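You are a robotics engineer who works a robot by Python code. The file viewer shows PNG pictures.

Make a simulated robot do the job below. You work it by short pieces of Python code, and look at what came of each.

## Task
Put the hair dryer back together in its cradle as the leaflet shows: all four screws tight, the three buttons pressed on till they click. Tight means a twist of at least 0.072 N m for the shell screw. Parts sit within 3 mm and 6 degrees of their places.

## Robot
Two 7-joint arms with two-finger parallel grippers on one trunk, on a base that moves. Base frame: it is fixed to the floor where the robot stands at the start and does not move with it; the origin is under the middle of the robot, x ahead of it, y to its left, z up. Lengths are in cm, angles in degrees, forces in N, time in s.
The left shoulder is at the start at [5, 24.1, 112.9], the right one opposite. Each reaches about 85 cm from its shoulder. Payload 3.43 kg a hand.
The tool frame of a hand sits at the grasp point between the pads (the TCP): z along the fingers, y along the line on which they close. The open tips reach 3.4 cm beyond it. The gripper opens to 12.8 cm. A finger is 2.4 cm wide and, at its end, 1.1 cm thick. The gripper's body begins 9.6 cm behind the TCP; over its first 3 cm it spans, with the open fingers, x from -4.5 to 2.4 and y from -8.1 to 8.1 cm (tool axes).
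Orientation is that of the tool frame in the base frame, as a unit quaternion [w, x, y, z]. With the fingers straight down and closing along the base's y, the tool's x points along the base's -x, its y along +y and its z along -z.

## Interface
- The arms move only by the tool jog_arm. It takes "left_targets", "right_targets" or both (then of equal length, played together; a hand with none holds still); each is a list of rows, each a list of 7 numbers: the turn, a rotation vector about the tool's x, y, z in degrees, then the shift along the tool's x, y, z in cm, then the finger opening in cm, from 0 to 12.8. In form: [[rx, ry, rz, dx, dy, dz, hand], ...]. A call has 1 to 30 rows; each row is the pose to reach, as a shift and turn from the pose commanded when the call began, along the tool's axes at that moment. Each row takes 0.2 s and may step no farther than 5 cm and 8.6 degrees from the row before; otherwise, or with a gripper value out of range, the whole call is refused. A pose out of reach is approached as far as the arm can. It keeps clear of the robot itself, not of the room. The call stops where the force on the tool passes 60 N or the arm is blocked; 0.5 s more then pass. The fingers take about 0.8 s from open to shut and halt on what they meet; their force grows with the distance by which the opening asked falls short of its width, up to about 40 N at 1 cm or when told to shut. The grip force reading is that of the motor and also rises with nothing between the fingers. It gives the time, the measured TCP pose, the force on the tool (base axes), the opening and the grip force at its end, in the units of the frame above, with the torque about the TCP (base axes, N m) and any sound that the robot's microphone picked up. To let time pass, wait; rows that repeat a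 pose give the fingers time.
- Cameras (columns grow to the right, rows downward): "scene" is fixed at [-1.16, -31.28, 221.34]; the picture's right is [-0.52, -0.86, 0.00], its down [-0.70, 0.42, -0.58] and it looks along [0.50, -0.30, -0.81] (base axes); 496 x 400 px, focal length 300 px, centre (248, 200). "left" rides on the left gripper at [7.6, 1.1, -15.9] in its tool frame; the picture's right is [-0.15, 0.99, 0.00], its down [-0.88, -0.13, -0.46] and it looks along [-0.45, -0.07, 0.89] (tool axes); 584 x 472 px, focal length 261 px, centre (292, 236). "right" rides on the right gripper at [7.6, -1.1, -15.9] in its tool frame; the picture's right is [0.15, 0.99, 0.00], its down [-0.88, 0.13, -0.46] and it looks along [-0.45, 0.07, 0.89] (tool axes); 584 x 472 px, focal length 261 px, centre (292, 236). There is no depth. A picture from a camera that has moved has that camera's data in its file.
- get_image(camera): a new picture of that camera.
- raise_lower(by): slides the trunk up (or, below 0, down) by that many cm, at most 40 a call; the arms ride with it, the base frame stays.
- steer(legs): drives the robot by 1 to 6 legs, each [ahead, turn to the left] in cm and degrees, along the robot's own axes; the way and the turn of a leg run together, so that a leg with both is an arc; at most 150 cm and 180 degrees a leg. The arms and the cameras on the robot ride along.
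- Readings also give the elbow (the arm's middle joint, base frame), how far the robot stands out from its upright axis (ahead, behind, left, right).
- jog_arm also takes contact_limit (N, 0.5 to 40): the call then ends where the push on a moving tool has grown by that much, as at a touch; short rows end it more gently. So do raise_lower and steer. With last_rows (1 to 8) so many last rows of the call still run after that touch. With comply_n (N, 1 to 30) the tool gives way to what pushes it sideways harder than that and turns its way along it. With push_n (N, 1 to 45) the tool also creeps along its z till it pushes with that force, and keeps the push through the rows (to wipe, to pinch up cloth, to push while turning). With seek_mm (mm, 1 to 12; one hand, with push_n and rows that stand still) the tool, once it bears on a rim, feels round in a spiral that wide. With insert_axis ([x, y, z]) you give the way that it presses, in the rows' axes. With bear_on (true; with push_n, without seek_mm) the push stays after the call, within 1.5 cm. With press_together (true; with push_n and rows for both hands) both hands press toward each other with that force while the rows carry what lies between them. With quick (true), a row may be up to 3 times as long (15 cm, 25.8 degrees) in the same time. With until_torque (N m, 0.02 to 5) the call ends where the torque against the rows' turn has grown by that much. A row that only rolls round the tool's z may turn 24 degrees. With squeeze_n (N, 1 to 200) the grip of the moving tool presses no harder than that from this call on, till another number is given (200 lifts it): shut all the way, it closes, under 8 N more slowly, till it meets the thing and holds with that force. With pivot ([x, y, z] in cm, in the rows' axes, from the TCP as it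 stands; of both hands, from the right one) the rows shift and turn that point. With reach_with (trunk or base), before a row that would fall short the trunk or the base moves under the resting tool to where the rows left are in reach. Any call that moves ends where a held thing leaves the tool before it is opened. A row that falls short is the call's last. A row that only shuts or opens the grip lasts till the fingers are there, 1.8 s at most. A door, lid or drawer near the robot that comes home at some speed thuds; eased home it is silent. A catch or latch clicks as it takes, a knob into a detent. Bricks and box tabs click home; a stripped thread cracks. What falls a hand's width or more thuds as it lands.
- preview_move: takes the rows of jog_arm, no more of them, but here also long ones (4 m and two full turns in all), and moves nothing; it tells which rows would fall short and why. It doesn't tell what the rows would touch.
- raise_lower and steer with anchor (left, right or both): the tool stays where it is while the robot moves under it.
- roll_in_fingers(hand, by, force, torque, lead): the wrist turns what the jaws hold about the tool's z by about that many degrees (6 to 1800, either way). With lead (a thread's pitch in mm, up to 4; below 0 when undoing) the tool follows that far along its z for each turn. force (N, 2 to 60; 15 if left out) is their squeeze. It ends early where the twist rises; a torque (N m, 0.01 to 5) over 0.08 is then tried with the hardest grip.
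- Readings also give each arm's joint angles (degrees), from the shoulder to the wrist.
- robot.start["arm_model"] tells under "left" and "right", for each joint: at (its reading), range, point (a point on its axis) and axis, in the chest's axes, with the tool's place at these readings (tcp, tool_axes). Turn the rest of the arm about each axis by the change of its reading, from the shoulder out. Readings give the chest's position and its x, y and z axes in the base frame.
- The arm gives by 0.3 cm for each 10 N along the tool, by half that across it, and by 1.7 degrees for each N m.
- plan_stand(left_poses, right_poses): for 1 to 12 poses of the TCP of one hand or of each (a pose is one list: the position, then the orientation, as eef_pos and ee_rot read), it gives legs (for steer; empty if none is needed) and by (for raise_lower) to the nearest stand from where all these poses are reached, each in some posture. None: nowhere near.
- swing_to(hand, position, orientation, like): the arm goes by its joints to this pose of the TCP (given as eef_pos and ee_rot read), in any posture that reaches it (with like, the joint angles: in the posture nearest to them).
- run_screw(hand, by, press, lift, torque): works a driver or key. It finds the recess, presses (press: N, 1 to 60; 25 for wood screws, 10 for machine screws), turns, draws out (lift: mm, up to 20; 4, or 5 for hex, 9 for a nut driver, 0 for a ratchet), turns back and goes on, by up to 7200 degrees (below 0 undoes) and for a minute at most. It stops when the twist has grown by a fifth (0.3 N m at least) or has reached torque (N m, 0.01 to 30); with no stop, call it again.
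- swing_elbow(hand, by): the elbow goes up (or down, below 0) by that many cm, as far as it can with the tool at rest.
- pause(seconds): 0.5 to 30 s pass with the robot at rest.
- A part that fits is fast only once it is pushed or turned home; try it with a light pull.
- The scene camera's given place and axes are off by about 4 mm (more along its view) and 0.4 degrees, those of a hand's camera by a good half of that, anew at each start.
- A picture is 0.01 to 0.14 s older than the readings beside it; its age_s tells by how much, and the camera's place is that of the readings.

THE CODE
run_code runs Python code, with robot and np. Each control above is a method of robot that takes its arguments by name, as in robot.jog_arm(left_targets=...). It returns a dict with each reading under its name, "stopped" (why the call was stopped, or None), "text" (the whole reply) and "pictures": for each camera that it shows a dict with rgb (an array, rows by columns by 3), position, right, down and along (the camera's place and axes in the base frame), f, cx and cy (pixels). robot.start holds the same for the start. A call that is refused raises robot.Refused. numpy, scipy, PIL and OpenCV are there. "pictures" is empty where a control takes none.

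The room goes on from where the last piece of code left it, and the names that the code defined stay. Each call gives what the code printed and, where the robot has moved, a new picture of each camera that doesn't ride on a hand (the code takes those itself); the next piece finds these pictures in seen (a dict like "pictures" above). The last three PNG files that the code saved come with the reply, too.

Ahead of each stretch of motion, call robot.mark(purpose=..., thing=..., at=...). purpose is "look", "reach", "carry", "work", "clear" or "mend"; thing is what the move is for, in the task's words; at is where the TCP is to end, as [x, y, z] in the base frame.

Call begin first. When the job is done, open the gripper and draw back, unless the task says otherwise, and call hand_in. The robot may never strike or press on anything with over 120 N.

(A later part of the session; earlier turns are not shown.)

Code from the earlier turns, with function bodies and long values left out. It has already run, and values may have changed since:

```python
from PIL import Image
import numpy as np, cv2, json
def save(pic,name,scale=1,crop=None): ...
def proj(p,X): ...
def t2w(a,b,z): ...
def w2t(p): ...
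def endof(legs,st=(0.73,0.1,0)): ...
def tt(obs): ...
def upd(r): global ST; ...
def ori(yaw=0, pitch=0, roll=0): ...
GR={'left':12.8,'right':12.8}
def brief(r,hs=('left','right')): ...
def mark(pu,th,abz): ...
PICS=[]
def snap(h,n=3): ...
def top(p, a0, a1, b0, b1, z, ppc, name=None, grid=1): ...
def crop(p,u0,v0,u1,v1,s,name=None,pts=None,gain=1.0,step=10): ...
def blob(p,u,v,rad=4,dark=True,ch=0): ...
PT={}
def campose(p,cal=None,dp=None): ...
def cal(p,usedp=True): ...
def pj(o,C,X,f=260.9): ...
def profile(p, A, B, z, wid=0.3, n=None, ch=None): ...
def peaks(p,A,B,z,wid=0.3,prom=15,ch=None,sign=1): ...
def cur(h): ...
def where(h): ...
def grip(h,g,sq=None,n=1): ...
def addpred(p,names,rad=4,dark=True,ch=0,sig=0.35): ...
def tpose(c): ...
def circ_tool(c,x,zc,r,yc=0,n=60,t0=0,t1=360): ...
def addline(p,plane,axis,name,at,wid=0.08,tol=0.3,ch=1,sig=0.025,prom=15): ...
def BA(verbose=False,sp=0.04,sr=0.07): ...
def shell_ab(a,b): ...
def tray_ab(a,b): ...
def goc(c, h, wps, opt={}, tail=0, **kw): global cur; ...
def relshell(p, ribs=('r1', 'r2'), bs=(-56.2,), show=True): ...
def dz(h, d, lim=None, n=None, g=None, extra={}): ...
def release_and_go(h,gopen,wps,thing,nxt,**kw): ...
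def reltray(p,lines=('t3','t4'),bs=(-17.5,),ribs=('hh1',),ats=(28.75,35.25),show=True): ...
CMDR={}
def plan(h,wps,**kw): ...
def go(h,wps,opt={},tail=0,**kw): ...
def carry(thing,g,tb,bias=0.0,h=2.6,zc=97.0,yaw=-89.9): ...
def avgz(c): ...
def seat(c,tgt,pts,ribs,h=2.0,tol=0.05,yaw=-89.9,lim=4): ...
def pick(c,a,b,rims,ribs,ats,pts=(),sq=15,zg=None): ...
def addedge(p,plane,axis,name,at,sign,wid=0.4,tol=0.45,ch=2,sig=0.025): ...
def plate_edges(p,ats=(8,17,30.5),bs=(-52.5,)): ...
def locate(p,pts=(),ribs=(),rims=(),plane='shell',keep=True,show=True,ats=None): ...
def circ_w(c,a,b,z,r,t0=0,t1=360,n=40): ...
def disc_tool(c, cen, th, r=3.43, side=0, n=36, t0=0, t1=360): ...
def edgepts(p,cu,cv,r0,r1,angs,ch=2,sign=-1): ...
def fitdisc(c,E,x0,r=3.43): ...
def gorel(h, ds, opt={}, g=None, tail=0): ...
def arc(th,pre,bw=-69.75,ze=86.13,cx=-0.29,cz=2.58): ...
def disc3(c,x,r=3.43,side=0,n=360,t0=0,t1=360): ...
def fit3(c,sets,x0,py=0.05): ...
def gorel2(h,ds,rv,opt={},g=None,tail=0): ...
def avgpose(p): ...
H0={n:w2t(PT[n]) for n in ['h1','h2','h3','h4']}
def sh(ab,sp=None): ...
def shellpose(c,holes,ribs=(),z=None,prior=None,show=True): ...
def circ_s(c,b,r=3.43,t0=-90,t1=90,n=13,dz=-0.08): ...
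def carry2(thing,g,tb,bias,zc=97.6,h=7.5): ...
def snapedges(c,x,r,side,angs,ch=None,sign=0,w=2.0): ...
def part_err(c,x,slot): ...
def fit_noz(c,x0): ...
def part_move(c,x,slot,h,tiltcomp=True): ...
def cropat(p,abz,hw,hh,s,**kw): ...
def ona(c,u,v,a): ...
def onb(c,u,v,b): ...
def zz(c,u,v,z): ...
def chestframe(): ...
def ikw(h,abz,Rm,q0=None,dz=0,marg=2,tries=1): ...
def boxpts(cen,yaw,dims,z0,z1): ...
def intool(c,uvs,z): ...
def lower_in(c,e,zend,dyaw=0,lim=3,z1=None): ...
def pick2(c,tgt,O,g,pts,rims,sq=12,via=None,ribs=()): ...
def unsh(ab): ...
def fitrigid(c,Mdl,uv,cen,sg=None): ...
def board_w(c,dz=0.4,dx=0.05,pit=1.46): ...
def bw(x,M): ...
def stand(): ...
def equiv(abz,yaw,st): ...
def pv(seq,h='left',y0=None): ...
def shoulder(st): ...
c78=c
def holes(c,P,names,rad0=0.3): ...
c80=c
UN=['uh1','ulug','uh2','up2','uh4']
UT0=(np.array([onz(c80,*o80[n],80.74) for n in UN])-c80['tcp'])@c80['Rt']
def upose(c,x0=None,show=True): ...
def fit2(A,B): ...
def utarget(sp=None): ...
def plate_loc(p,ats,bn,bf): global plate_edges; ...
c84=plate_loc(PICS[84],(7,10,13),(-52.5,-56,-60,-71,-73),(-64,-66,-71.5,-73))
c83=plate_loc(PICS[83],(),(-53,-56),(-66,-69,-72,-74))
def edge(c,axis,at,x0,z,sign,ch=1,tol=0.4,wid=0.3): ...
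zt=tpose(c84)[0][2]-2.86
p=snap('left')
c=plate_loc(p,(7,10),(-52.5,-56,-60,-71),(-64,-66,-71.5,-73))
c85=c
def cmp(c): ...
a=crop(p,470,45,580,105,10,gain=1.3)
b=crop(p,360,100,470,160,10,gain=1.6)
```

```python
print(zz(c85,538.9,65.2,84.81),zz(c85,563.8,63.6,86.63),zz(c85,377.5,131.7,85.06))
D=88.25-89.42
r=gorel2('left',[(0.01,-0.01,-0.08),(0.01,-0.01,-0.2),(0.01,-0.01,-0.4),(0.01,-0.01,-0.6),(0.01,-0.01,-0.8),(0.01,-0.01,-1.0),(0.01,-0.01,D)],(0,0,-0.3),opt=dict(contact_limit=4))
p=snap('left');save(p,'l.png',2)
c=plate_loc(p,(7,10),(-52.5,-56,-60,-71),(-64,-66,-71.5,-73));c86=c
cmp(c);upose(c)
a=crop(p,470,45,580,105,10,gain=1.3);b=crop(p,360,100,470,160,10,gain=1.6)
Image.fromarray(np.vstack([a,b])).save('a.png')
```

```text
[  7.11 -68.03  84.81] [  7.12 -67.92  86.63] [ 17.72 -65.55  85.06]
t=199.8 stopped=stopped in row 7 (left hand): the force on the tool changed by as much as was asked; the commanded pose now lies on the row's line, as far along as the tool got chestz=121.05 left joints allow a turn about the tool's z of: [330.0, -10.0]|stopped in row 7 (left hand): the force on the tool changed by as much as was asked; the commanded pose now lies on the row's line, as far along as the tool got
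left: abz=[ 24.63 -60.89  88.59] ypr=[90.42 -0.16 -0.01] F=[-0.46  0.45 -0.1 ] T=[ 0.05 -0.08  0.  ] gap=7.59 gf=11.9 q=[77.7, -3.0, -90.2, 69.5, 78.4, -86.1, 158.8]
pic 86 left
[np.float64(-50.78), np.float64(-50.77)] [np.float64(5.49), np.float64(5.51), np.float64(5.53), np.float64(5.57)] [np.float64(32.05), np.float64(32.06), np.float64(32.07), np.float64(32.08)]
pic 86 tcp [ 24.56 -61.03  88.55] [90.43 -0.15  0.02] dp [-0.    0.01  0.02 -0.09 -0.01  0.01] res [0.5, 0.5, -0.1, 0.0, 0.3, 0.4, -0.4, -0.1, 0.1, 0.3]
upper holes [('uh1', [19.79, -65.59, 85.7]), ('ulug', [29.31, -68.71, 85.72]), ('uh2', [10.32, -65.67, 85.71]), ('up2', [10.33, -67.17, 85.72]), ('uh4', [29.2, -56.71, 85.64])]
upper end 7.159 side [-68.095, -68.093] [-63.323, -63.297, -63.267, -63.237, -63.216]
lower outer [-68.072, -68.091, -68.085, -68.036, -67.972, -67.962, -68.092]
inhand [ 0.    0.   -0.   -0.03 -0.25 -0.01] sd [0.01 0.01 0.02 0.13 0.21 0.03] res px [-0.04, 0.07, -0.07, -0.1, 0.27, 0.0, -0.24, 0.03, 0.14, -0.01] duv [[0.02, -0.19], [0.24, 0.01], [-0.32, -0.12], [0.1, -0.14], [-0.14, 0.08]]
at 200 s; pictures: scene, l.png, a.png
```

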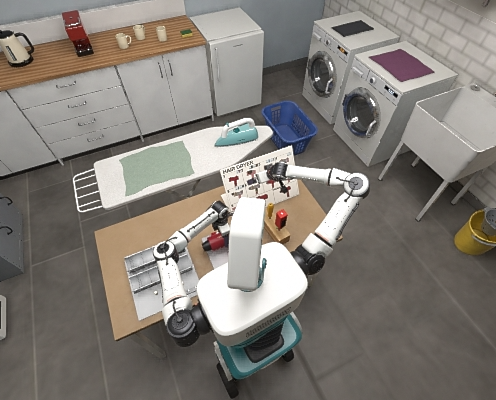

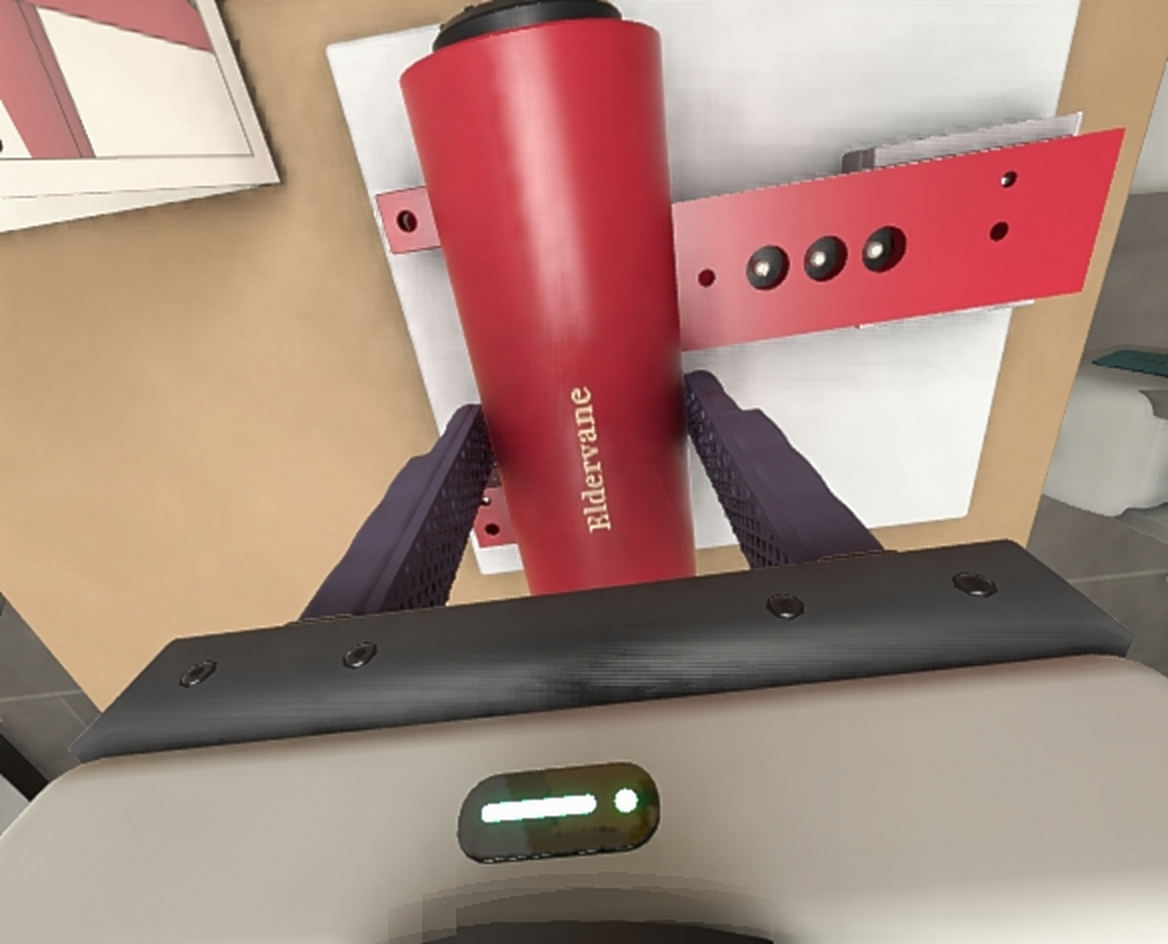

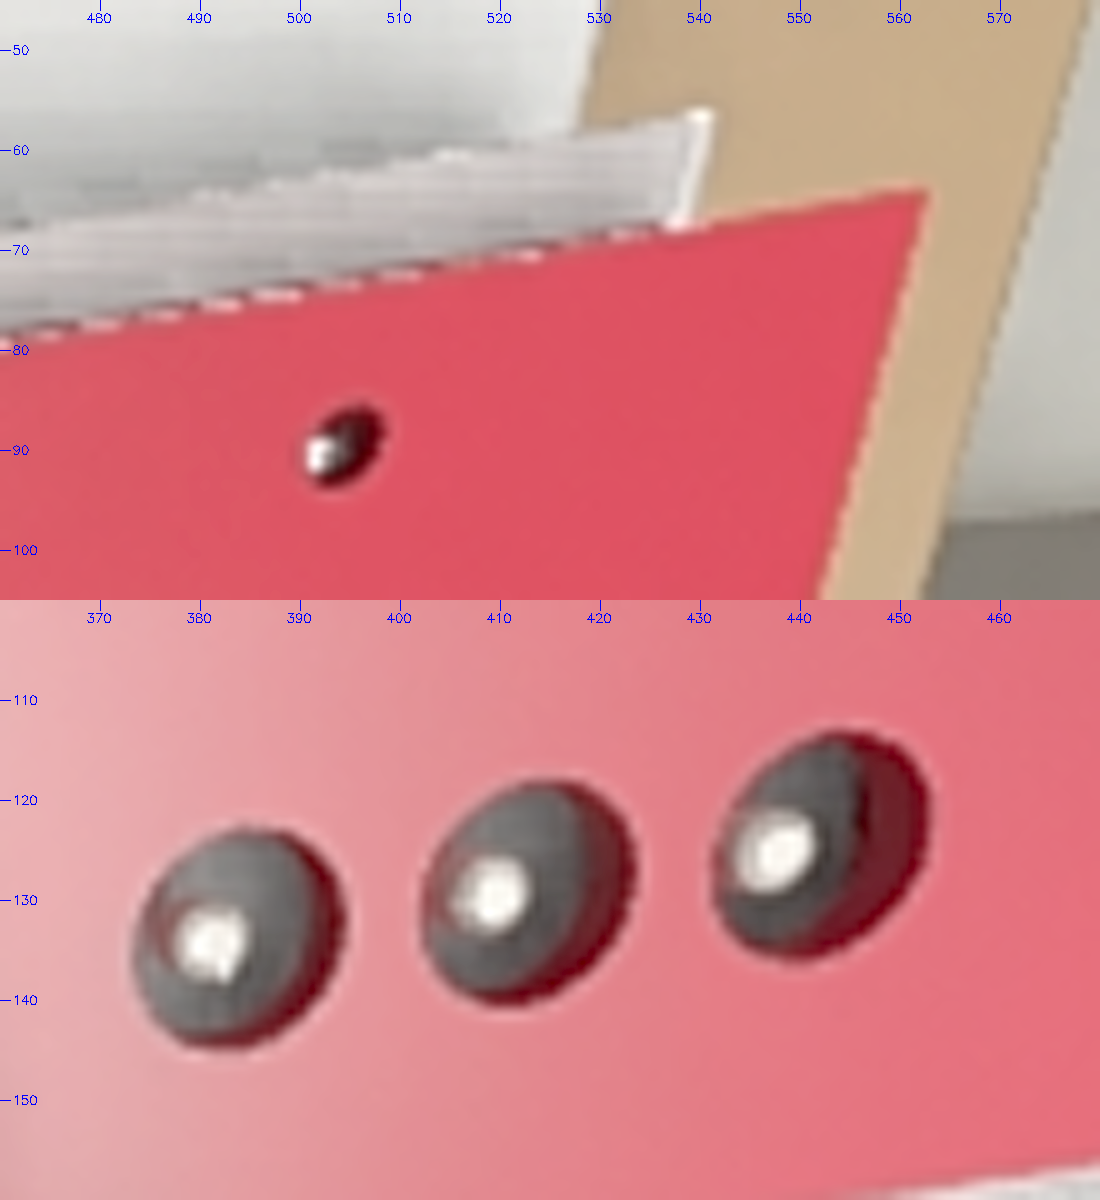

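```python
mark('work','upper shell',(24.6,-61,88.3))
r=dz('left',-0.45,n=4)
r=upd(robot.pause(seconds=0.5));brief(r,('left',))
p=snap('left');save(p,'l.png',2)
c=plate_loc(p,(7,10),(-52.5,-56,-60,-71),(-64,-66,-71.5,-73));c87=c
cmp(c);UX,UT=upose(c);print([np.round(w2t(c['tcp']+c['Rt']@x),2).tolist() for x in UT])
a=crop(p,470,45,580,105,10,gain=1.3);b=crop(p,190,220,300,280,10,gain=1.6)
Image.fromarray(np.vstack([a,b])).save('a.png')
```

```text
t=200.9 stopped=None chestz=121.14 left joints allow a turn about the tool's z of: [330.0, -10.0]
left: abz=[ 24.66 -60.9   88.58] ypr=[90.26 -0.16 -0.01] F=[-3.63  3.28 11.6 ] T=[ 0.   -0.11 -0.05] gap=7.58 gf=11.3 q=[77.6, -3.2, -90.1, 68.9, 78.3, -86.1, 158.5]
t=201.4 stopped=None chestz=121.13 
left: abz=[ 24.66 -60.9   88.58] ypr=[90.26 -0.16 -0.01] F=[-3.78  2.86 11.5 ] T=[ 0.02 -0.05 -0.04] gap=7.58 gf=11.2 q=[77.6, -3.2, -90.1, 69.0, 78.3, -86.1, 158.5]
pic 87 left
[np.float64(-50.77), np.float64(-50.77)] [np.float64(5.49), np.float64(5.51), np.float64(5.52), np.float64(5.55)] [np.float64(32.05), np.float64(32.05), np.float64(32.07), np.float64(32.07)]
pic 87 tcp [ 24.59 -61.05  88.56] [90.38 -0.14  0.03] dp [ 0.   -0.01  0.02 -0.09 -0.01 -0.02] res [0.5, 0.6, 0.2, 0.3, 0.2, 0.1, -0.2, -0.2, 0.1, 0.1]
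upper holes [('uh1', [19.81, -65.6, 85.7]), ('ulug', [29.33, -68.74, 85.71]), ('uh2', [10.34, -65.68, 85.71]), ('up2', [10.36, -67.18, 85.72]), ('uh4', [29.24, -56.74, 85.64])]
upper end 7.182 side [-68.1, -68.101] [-63.33, -63.308, -63.279, -63.252, -63.233]
lower outer [-68.079, -68.082, -68.092, -68.054, -67.985, -67.981, -68.114]
inhand [-0.    0.01  0.01 -0.05 -0.19 -0.02] sd [0.01 0.01 0.02 0.13 0.2  0.03] res px [-0.02, 0.1, -0.06, -0.09, 0.27, 0.01, -0.26, 0.0, 0.11, -0.02] duv [[0.03, -0.18], [0.28, 0.08], [-0.28, -0.11], [0.18, -0.11], [-0.03, 0.05]]
[[19.81, -65.61, 85.69], [29.33, -68.74, 85.68], [10.34, -65.69, 85.71], [10.35, -67.19, 85.71], [29.23, -56.74, 85.65]]
at 201 s; pictures: scene, l.png, a.png
```

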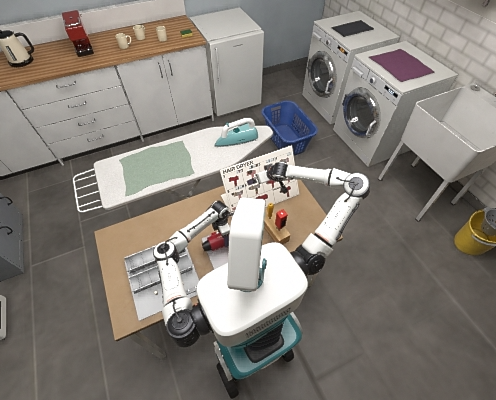

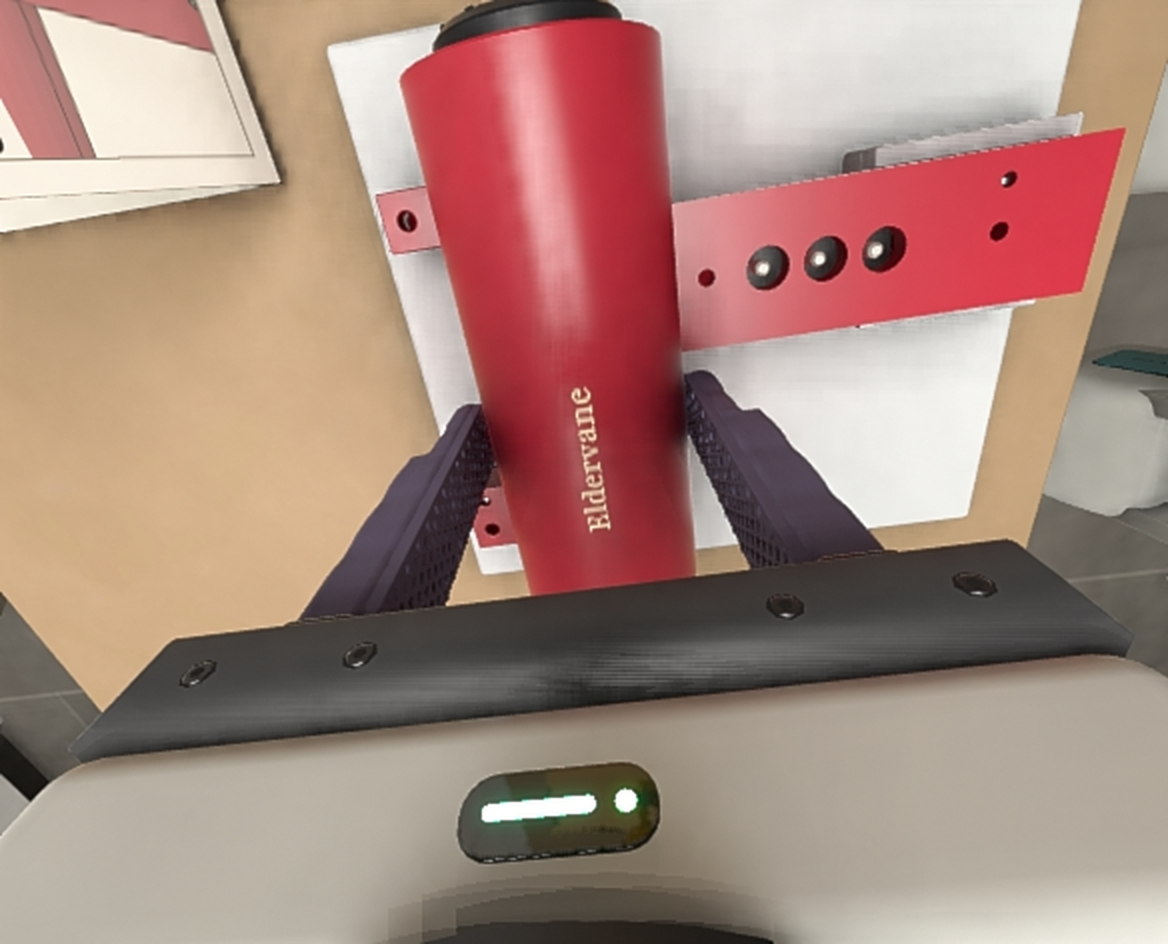

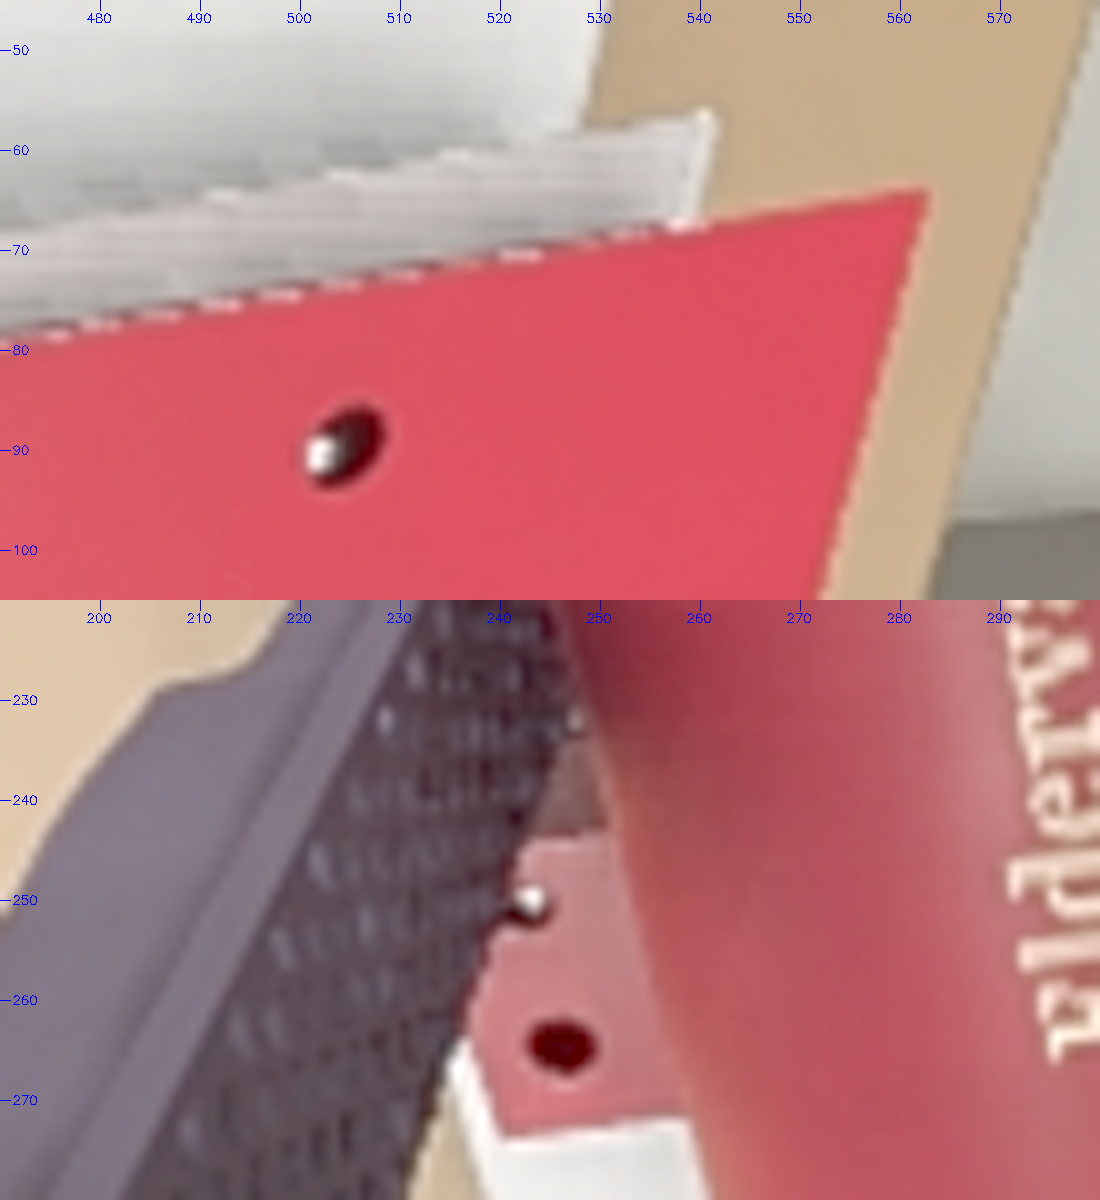

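```python
zt=85.70
print('cam',w2t(c87['position']))
a=top(c87,12.5,19,-67,-64,zt,120);b=top(c78,52,58.5,-28.5,-25.5,80.74,120);d=top(c80,42.2,48.7,-13,-10,80.74,120)
Image.fromarray(np.hstack([a,b,d])).save('a.png');print('cam78',w2t(c78['position']),w2t(c80['position']))
ab,g=profile(c87,(12.8,-65.55),(18.8,-65.55),zt,0.05,ch=0);ab2,g2=profile(c87,(12.8,-65.55),(18.8,-65.55),zt,0.05,ch=1)
print([(round(x[0],2),int(y),int(y2)) for x,y,y2 in zip(ab[::3],g[::3],g2[::3])])
ab,g=profile(c78,(52.4,-27.2),(53.8,-27.2),80.74,0.2,ch=0);ab2,g2=profile(c78,(52.4,-27.2),(53.8,-27.2),80.74,0.2,ch=1)
print([(round(x[0],2),int(y),int(y2)) for x,y,y2 in zip(ab[::2],g[::2],g2[::2])])
top(cal(PICS[3]),19,31,-74,-52,84.81,50,'b.png',2);
top(cal(PICS[71]),19,31,-74,-50,84.81,50,'c.png',2) is None
```

```text
cam [ 23.58 -68.42 104.36]
cam78 [ 43.58 -21.61 100.37] [ 43.56 -21.52  99.39]
[(np.float64(12.8), 214, 71), (np.float64(12.86), 214, 71), (np.float64(12.92), 214, 71), (np.float64(12.98), 214, 71), (np.float64(13.04), 214, 71), (np.float64(13.1), 213, 71), (np.float64(13.16), 214, 74), (np.float64(13.22), 215, 86), (np.float64(13.28), 158, 53), (np.float64(13.34), 87, 10), (np.float64(13.4), 64, 4), (np.float64(13.46), 65, 11), (np.float64(13.52), 64, 11), (np.float64(13.58), 62, 10), (np.float64(13.64), 59, 9), (np.float64(13.7), 53, 8), (np.float64(13.76), 44, 11), (np.float64(13.82), 42, 23), (np.float64(13.88), 38, 28), (np.float64(13.94), 28, 21), (np.float64(14.0), 35, 28), (np.float64(14.06), 94, 86), (np.float64(14.12), 169, 160), (np.float64(14.18), 215, 207), (np.float64(14.24), 239, 230), (np.float64(14.3), 233, 224), (np.float64(14.36), 199, 188), (np.float64(14.42), 173, 155), (np.float64(14.48), 147, 119), (np.float64(14.54), 105, 65), (np.float64(14.6), 102, 48), (np.float64(14.66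), 127, 51), (np.float64(14.72), 198, 93), (np.float64(14.78), 211, 89), (np.float64(14.84), 212, 83), (np.float64(14.9), 210, 83), (np.float64(14.96), 211, 84), (np.float64(15.02), 213, 86), (np.float64(15.08), 220, 100), (np.float64(15.14), 185, 82), (np.float64(15.2), 108, 30), (np.float64(15.26), 64, 4), (np.float64(15.32), 61, 10), (np.float64(15.38), 60, 13), (np.float64(15.44), 54, 12), (np.float64(15.5), 53, 19), (np.float64(15.56), 53, 32), (np.float64(15.62), 49, 38), (np.float64(15.68), 43, 37), (np.float64(15.74), 42, 37), (np.float64(15.8), 38, 32), (np.float64(15.86), 57, 51), (np.float64(15.92), 127, 120), (np.float64(15.98), 204, 197), (np.float64(16.04), 228, 224), (np.float64(16.1), 230, 226), (np.float64(16.16), 215, 210), (np.float64(16.22), 154, 141), (np.float64(16.28), 133, 115), (np.float64(16.34), 102, 76), (np.float64(16.4), 90, 57), (np.float64(16.46), 96, 59), (np.float64(16.52), 105, 56), (np.float64(16.58), 161, 88), (np.float64(16.64), 219, 120), (np.float64(16.7), 216, 106), (np.float64(16.76), 214, 104), (np.float64(16.82), 214, 106), (np.float64(16.88), 213, 107), (np.float64(16.94), 214, 112), (np.float64(17.0), 222, 130), (np.float64(17.06), 153, 76), (np.float64(17.12), 82, 21), (np.float64(17.18), 56, 5), (np.float64(17.24), 54, 11), (np.float64(17.3), 54, 20), (np.float64(17.36), 60, 39), (np.float64(17.42), 67, 57), (np.float64(17.48), 61, 57), (np.float64(17.54), 58, 55), (np.float64(17.6), 59, 56), (np.float64(17.66), 58, 54), (np.float64(17.72), 91, 86), (np.float64(17.78), 181, 175), (np.float64(17.84), 240, 236), (np.float64(17.9), 247, 241), (np.float64(17.96), 236, 230), (np.float64(18.02), 218, 212), (np.float64(18.08), 183, 172), (np.float64(18.14), 155, 136), (np.float64(18.2), 108, 80), (np.float64(18.26), 103, 73), (np.float64(18.32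), 110, 88), (np.float64(18.38), 105, 86), (np.float64(18.44), 130, 97), (np.float64(18.5), 185, 129), (np.float64(18.56), 216, 142), (np.float64(18.62), 214, 134), (np.float64(18.68), 216, 135), (np.float64(18.74), 217, 136), (np.float64(18.8), 219, 137)]
[(np.float64(52.4), 110, 91), (np.float64(52.44), 111, 92), (np.float64(52.48), 112, 93), (np.float64(52.52), 113, 94), (np.float64(52.56), 114, 94), (np.float64(52.6), 113, 94), (np.float64(52.64), 112, 92), (np.float64(52.68), 111, 92), (np.float64(52.72), 110, 91), (np.float64(52.77), 109, 91), (np.float64(52.81), 108, 90), (np.float64(52.85), 108, 89), (np.float64(52.89), 110, 92), (np.float64(52.93), 115, 96), (np.float64(52.97), 112, 93), (np.float64(53.01), 98, 78), (np.float64(53.05), 77, 54), (np.float64(53.09), 58, 33), (np.float64(53.13), 50, 22), (np.float64(53.17), 49, 18), (np.float64(53.21), 53, 18), (np.float64(53.25), 61, 18), (np.float64(53.29), 67, 16), (np.float64(53.33), 81, 20), (np.float64(53.37), 110, 38), (np.float64(53.41), 142, 61), (np.float64(53.46), 167, 76), (np.float64(53.5), 173, 76), (np.float64(53.54), 171, 69), (np.float64(53.58), 171, 66), (np.float64(53.62), 171, 68), (np.float64(53.66), 168, 68), (np.float64(53.7), 161, 64), (np.float64(53.74), 143, 52), (np.float64(53.78), 117, 34)]
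at 201 s; pictures: a.png, b.png, c.png
```

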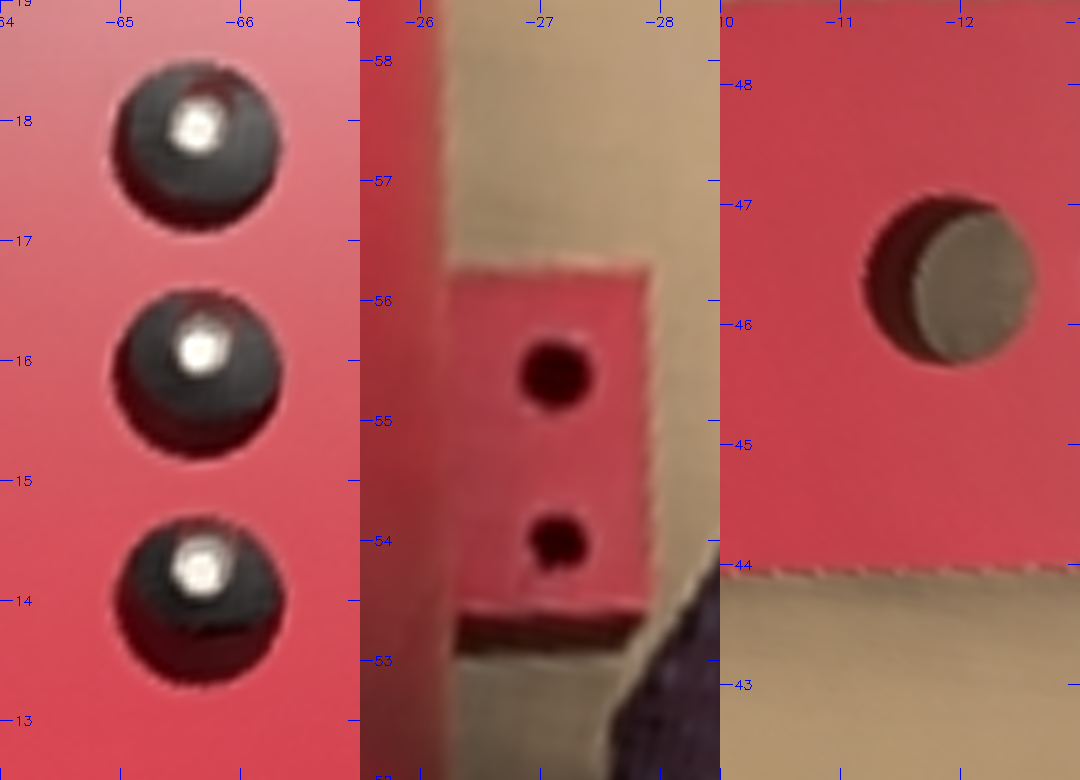

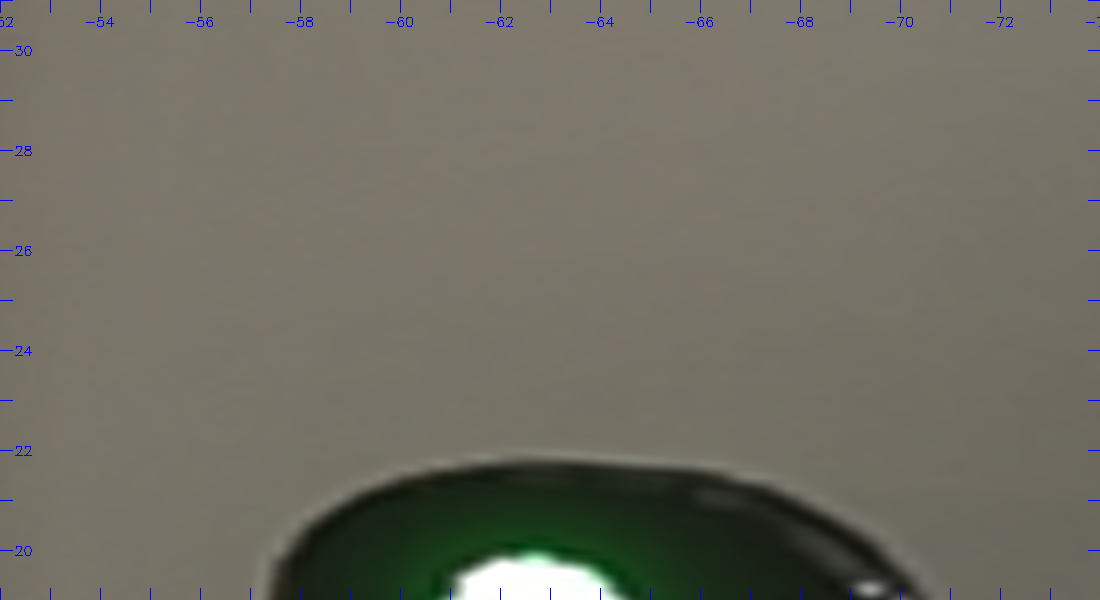

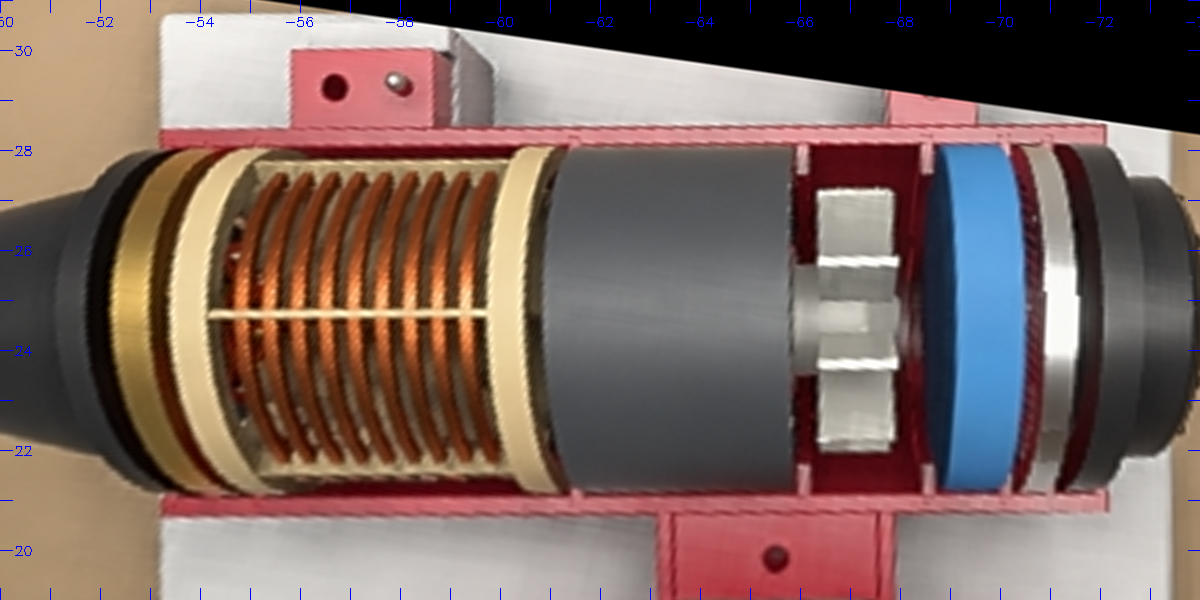

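```python
mark('clear','upper shell',(22,-59,104))
r=upd(robot.jog_arm(left_targets=[[0,0,0,0,0,-0.4,0],[0,0,0,0,0,-0.4,9.6]]));GR['left']=9.6;brief(r,('left',));CMDR.clear()
t=w2t(cur('left')[0])
r=go('left',[((t[0],t[1],94),None,9.6),((22,-59,103),ori(52),7.5)],vmax=3.0,blend=1.0)
p=snap('left');save(p,'l.png',2)
```

```text
t=202.3 stopped=None chestz=121.16 left joints allow a turn about the tool's z of: [330.0, -10.0]
left: abz=[ 24.92 -60.84  88.37] ypr=[90.42 -0.16 -0.01] F=[-0.2  -0.02  0.5 ] T=[-0.01 -0.   -0.02] gap=9.58 gf=0.0 q=[77.6, -3.1, -90.1, 69.0, 78.2, -86.1, 158.4]
t=205.7 stopped=None chestz=121.03 left joints allow a turn about the tool's z of: [300.0, -40.0]
left: abz=[ 21.76 -58.91 102.98] ypr=[52.25  0.04  0.11] F=[ 0.42 -0.15 -0.3 ] T=[0.01 0.   0.01] gap=7.72 gf=0.1 q=[90.5, 2.4, -80.3, 82.4, 89.1, -99.8, 127.9]
pic 88 left
at 206 s; pictures: scene, l.png
```

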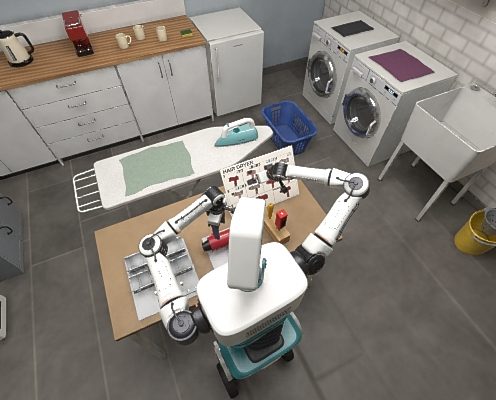

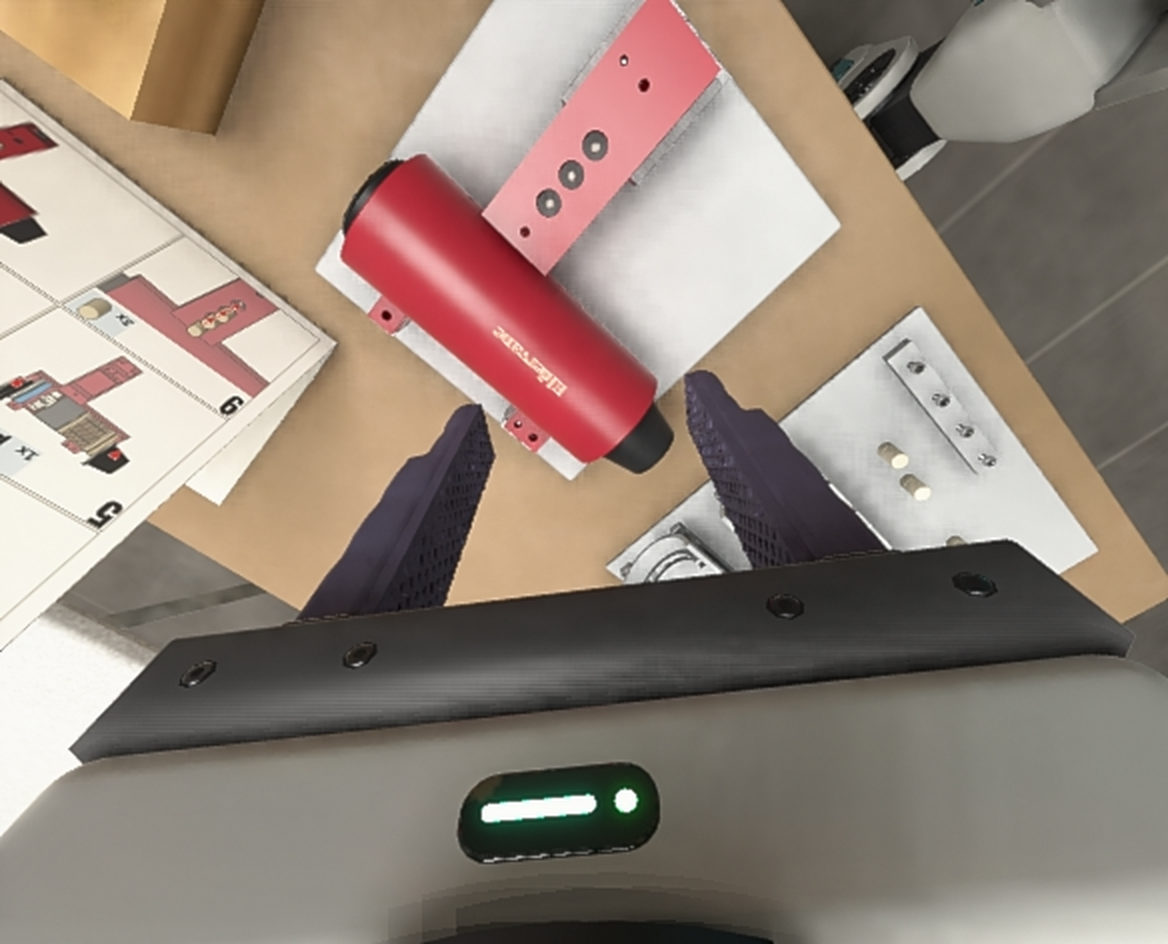

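```python
c88=plate_loc(p,(7,10,13,17),(-53,-56,-60),(-64,-66,-72))
ZT=85.63
for n in ('h1','h2','h3','h4'): PT['t'+n]=t2w(*sh(H0[n]),ZT)
o=holes(c88,PT,['th1','th2','th3','th4'])
for n in o: print(n,np.round(o[n],1),zz(c88,*o[n],ZT))
a=crop(p,170,130,300,250,7,gain=1.3)
Image.fromarray(a).save('a.png')
ims=[]
for i in (65,68,82,88):
    cc=cal(PICS[i]);u,v=proj(cc,t2w(6.8,-33.5,82.5));print(i,round(u),round(v),np.round(w2t(cc['position']),1))
Image.fromarray(np.vstack([crop(PICS[65],414,160,584,230,7),crop(PICS[88],414,165,584,245,7)])).save('b.png')
crop(PICS[82],480,190,570,295,10,'c.png') is None
```

```text
[np.float64(-50.65), np.float64(-50.64), np.float64(-50.64), np.float64(-50.62)] [np.float64(5.69), np.float64(5.71), np.float64(5.71)] [np.float64(32.13), np.float64(32.16), np.float64(32.17)]
pic 88 tcp [ 21.69 -58.91 103.04] [52.34  0.01  0.09] dp [-0.11 -0.12  0.06 -0.08  0.11  0.03] res [0.3, 0.3, 0.2, 0.4, 0.9, 1.2, 1.1, -1.0, -0.4, -0.4]
th1 [262.5 116. ] [ 19.79 -65.53  85.63]
th2 [322.1  42.7] [ 10.29 -65.57  85.63]
th3 [193.2 157.8] [ 29.3  -68.66  85.63]
th4 [266.6 218.9] [ 29.23 -56.65  85.63]
65 490 202 [ 16.9 -17.8 103.9]
68 34 304 [ 23.3 -66.3 105.8]
82 534 251 [ 21.2 -65.  110.8]
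88 485 209 [ 16.3 -64.1 118.8]
at 206 s; pictures: a.png, b.png, c.png
```

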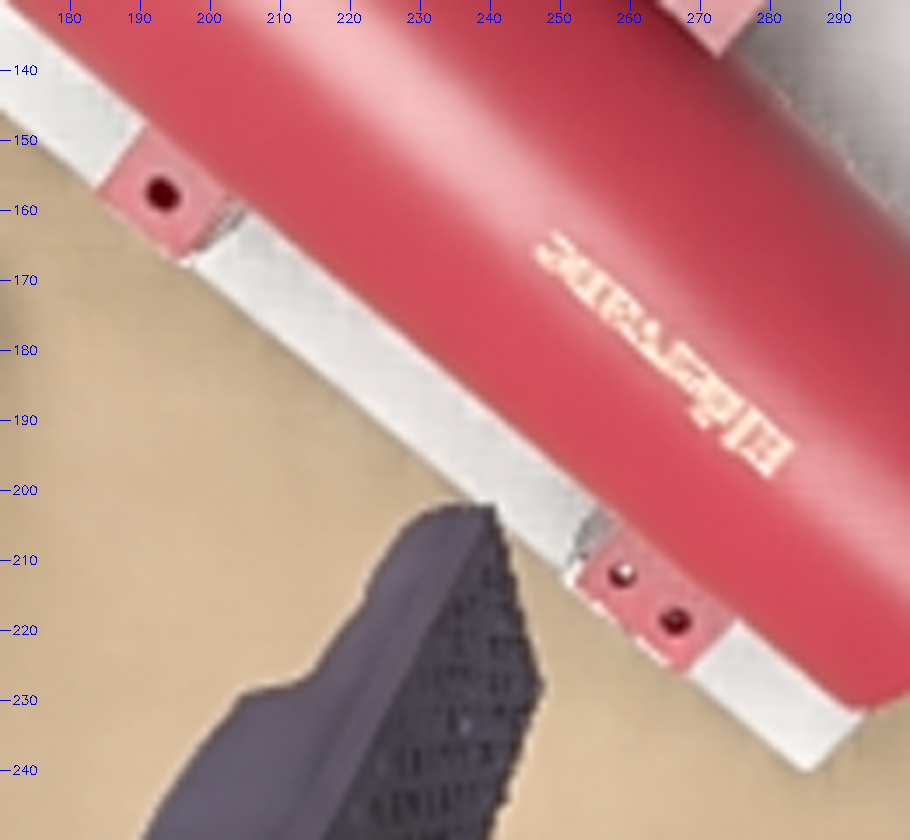

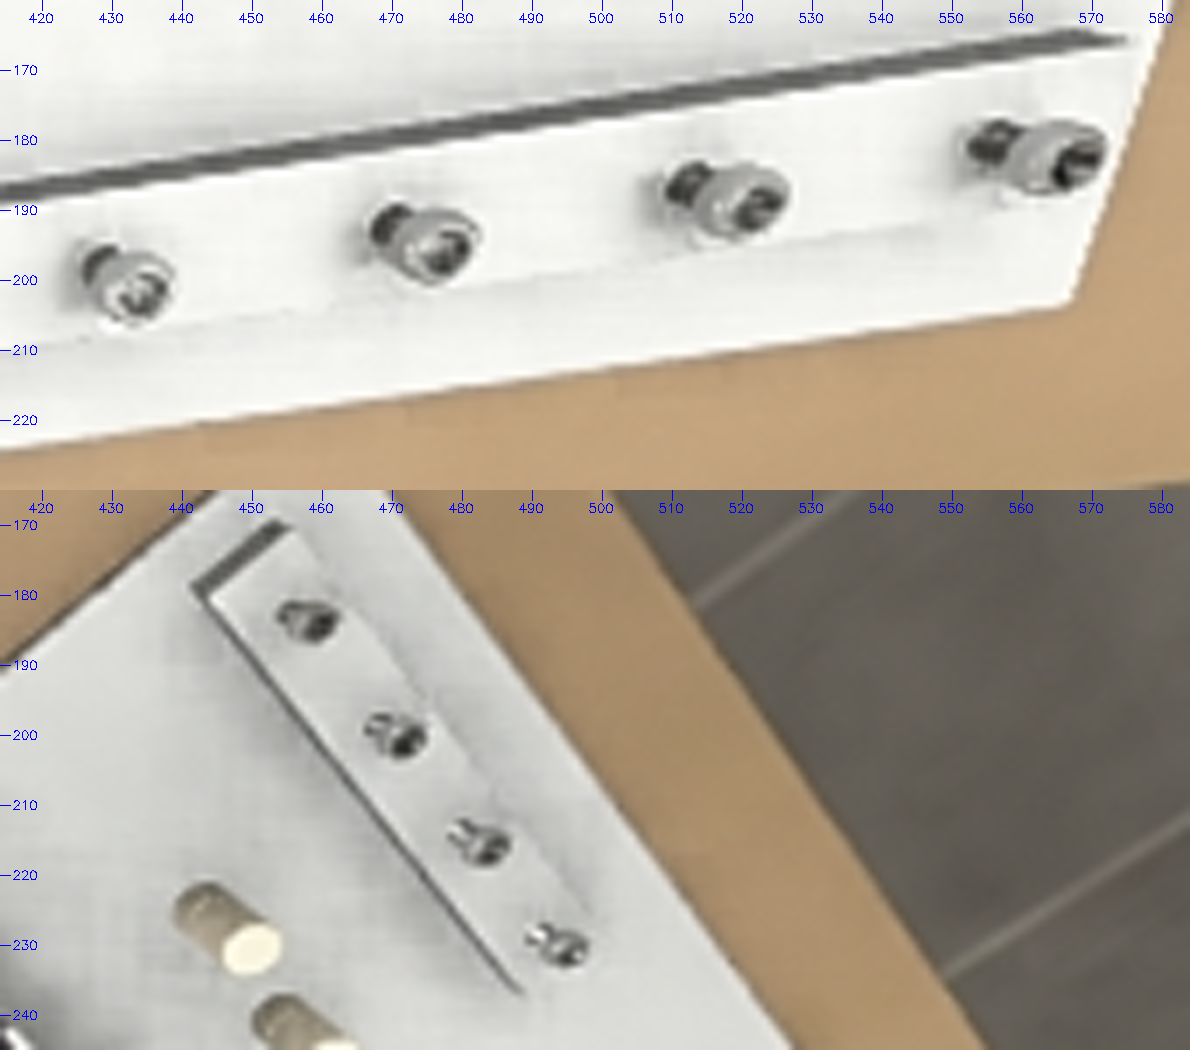

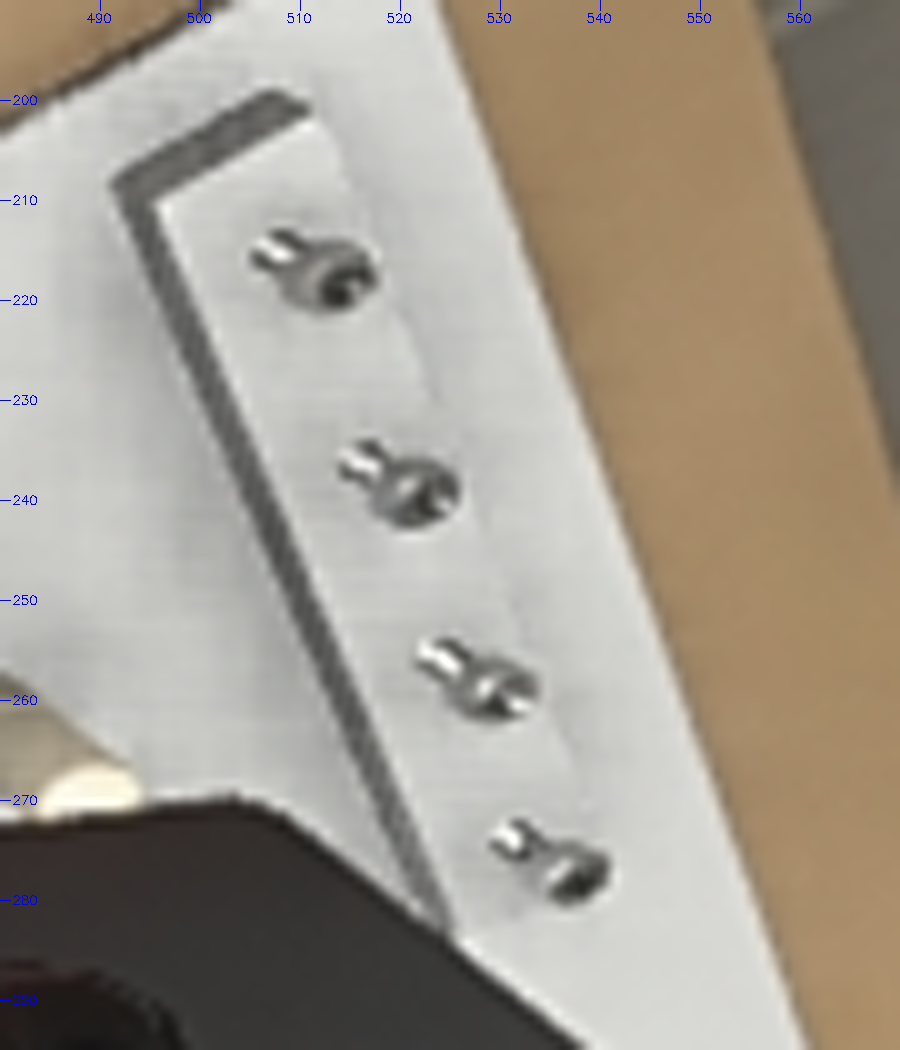

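```python
c65=cal(PICS[65]);c82=plate_loc(PICS[82],(),(-53,-56),(-66,-69,-72,-74))
SO={1:[(434.0,201.9),(495,230.5),(537.9,277.4)],2:[(477.3,195.5),(483.8,216.0),(530.4,259.2)],3:[(522.3,189.5),(471.8,200.4),(522.5,239.5)],4:[(567.5,183.2),(459.3,184.0),(514,218.2)]}
SC={}
for k,v in SO.items():
    X,e=tt([(c65,*v[0]),(c88,*v[1]),(c82,*v[2])]);SC[k]=X;print(k,X,e)
for u1,u2 in zip([(428.3,197.7),(470,192),(512.7,186.3),(555.7,180.4)],[(531.2,273.9),(524,255.6),(516,236.2),(507.5,215.2)]): print(tt([(c65,*u1),(c82,*u2)]))
print('rack corner top/bottom',tt([(c65,575,165.7),(c82,495.5,210.3)]),tt([(c65,567.5,164),(c82,491,208.3)]))
s0=stand();print(s0)
for legs in ([[-15,0],[-2.5,-52]],[[-15,4],[-2.5,-53]],[[-14,6],[-3,-53]]):
    st=endof(legs,tuple(s0));print(legs,np.round(st,1),shoulder(st),np.hypot(*(shoulder(st)-[16.4,-88.2])),np.hypot(*(shoulder(st)-[6.8,-38.8])))
    pv([((16.4,-88.2,108),0,st),((16.4,-88.2,96),0,st),((16.4,-88.2,107),0,st),((6.8,-38.8,106),0,st),((6.8,-38.8,97),0,st),((6.8,-28.3,97),0,st),((29.3,-68.8,106),0,st),((29.3,-68.8,100),0,st),((6.8,-35,100),0,st),((13,-22,85.5),0,st)])
```

```text
weak 82 pn -53
[] [None, np.float64(5.57)] [np.float64(32.13), np.float64(32.15), np.float64(32.15), np.float64(32.16)]
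pic 82 tcp [ 25.58 -59.    95.01] [61.97 -0.19  0.06] dp [-0.01  0.11 -0.01  0.03  0.11 -0.04] res [0.4, -0.1, 0.2, 0.0, 0.1]
1 [  7.41 -28.82  82.34] [(0.2, 0.8), (0.2, 0.2), (-0.9, -0.2)]
2 [  7.45 -32.42  82.36] [(0.1, 0.9), (-0.0, 0.2), (-0.8, -0.1)]
3 [  7.48 -36.04  82.41] [(0.1, 0.8), (-0.0, 0.3), (-0.6, -0.2)]
4 [  7.49 -39.61  82.42] [(0.0, 0.8), (-0.2, 0.4), (-0.4, -0.2)]
(array([  7.51, -28.73,  81.42]), [(0.1, 0.6), (-0.5, 0.1)])
(array([  7.5 , -32.36,  81.4 ]), [(0.1, 0.6), (-0.5, 0.1)])
(array([  7.51, -35.96,  81.42]), [(0.0, 0.3), (-0.3, 0.1)])
(array([  7.51, -39.54,  81.4 ]), [(0.0, 0.3), (-0.2, 0.1)])
rack corner top/bottom (array([  8.49, -40.95,  81.25]), [(0.1, 1.0), (-0.8, 0.3)]) (array([  8.51, -40.96,  80.54]), [(0.0, 0.6), (-0.5, 0.2)])
[-21.75 -56.81   4.57]
[[-15, 0], [-2.5, -52]] [-39.  -57.1 -47.4] [-17.8 -44.5] 55.49171109273889 25.25173261382276
every row is in reach
[[-15, 4], [-2.5, -53]] [-38.9 -57.8 -44.4] [-18.5 -44.1] 56.23895447107814 25.84917793663853
every row is in reach
[[-14, 6], [-3, -53]] [-38.4 -57.9 -42.4] [-18.5 -43.4] 56.789523681749614 25.71478174124758
every row is in reach
at 206 s; pictures: scene
```

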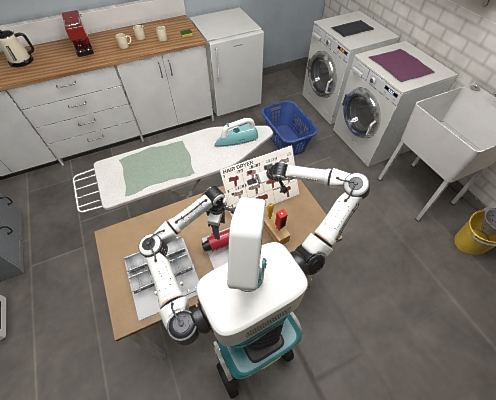

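```python
mark('reach','screwdriver',(16.4,-88.2,96.5))
r=upd(robot.steer(legs=[[-15,0],[-2.5,-52]]));CMDR.clear();brief(r);print(stand(),shoulder(stand()))
p=snap('left');save(p,'l.png',2)
```

```text
t=210.2 stopped=None chestz=121.04 
left: abz=[-14.35 -92.78 102.96] ypr=[-0.5   0.01 -0.11] F=[-0.06  0.5  -0.3 ] T=[-0.01  0.02  0.01] gap=7.99 gf=0.1 q=[90.3, 2.5, -80.2, 82.6, 89.0, -99.7, 127.4]
right: abz=[ -28.87 -119.56  110.77] ypr=[-52.25  36.13   0.62] F=[ 0.36  0.35 -0.4 ] T=[ 0.01 -0.01  0.01] gap=12.84 gf=0.0 q=[-26.1, 124.5, 27.1, 113.9, -92.2, 49.7, -125.5]
[-38.67 -57.08 -48.03] [-17.4 -44.7]
pic 89 left
at 210 s; pictures: scene, l.png
```

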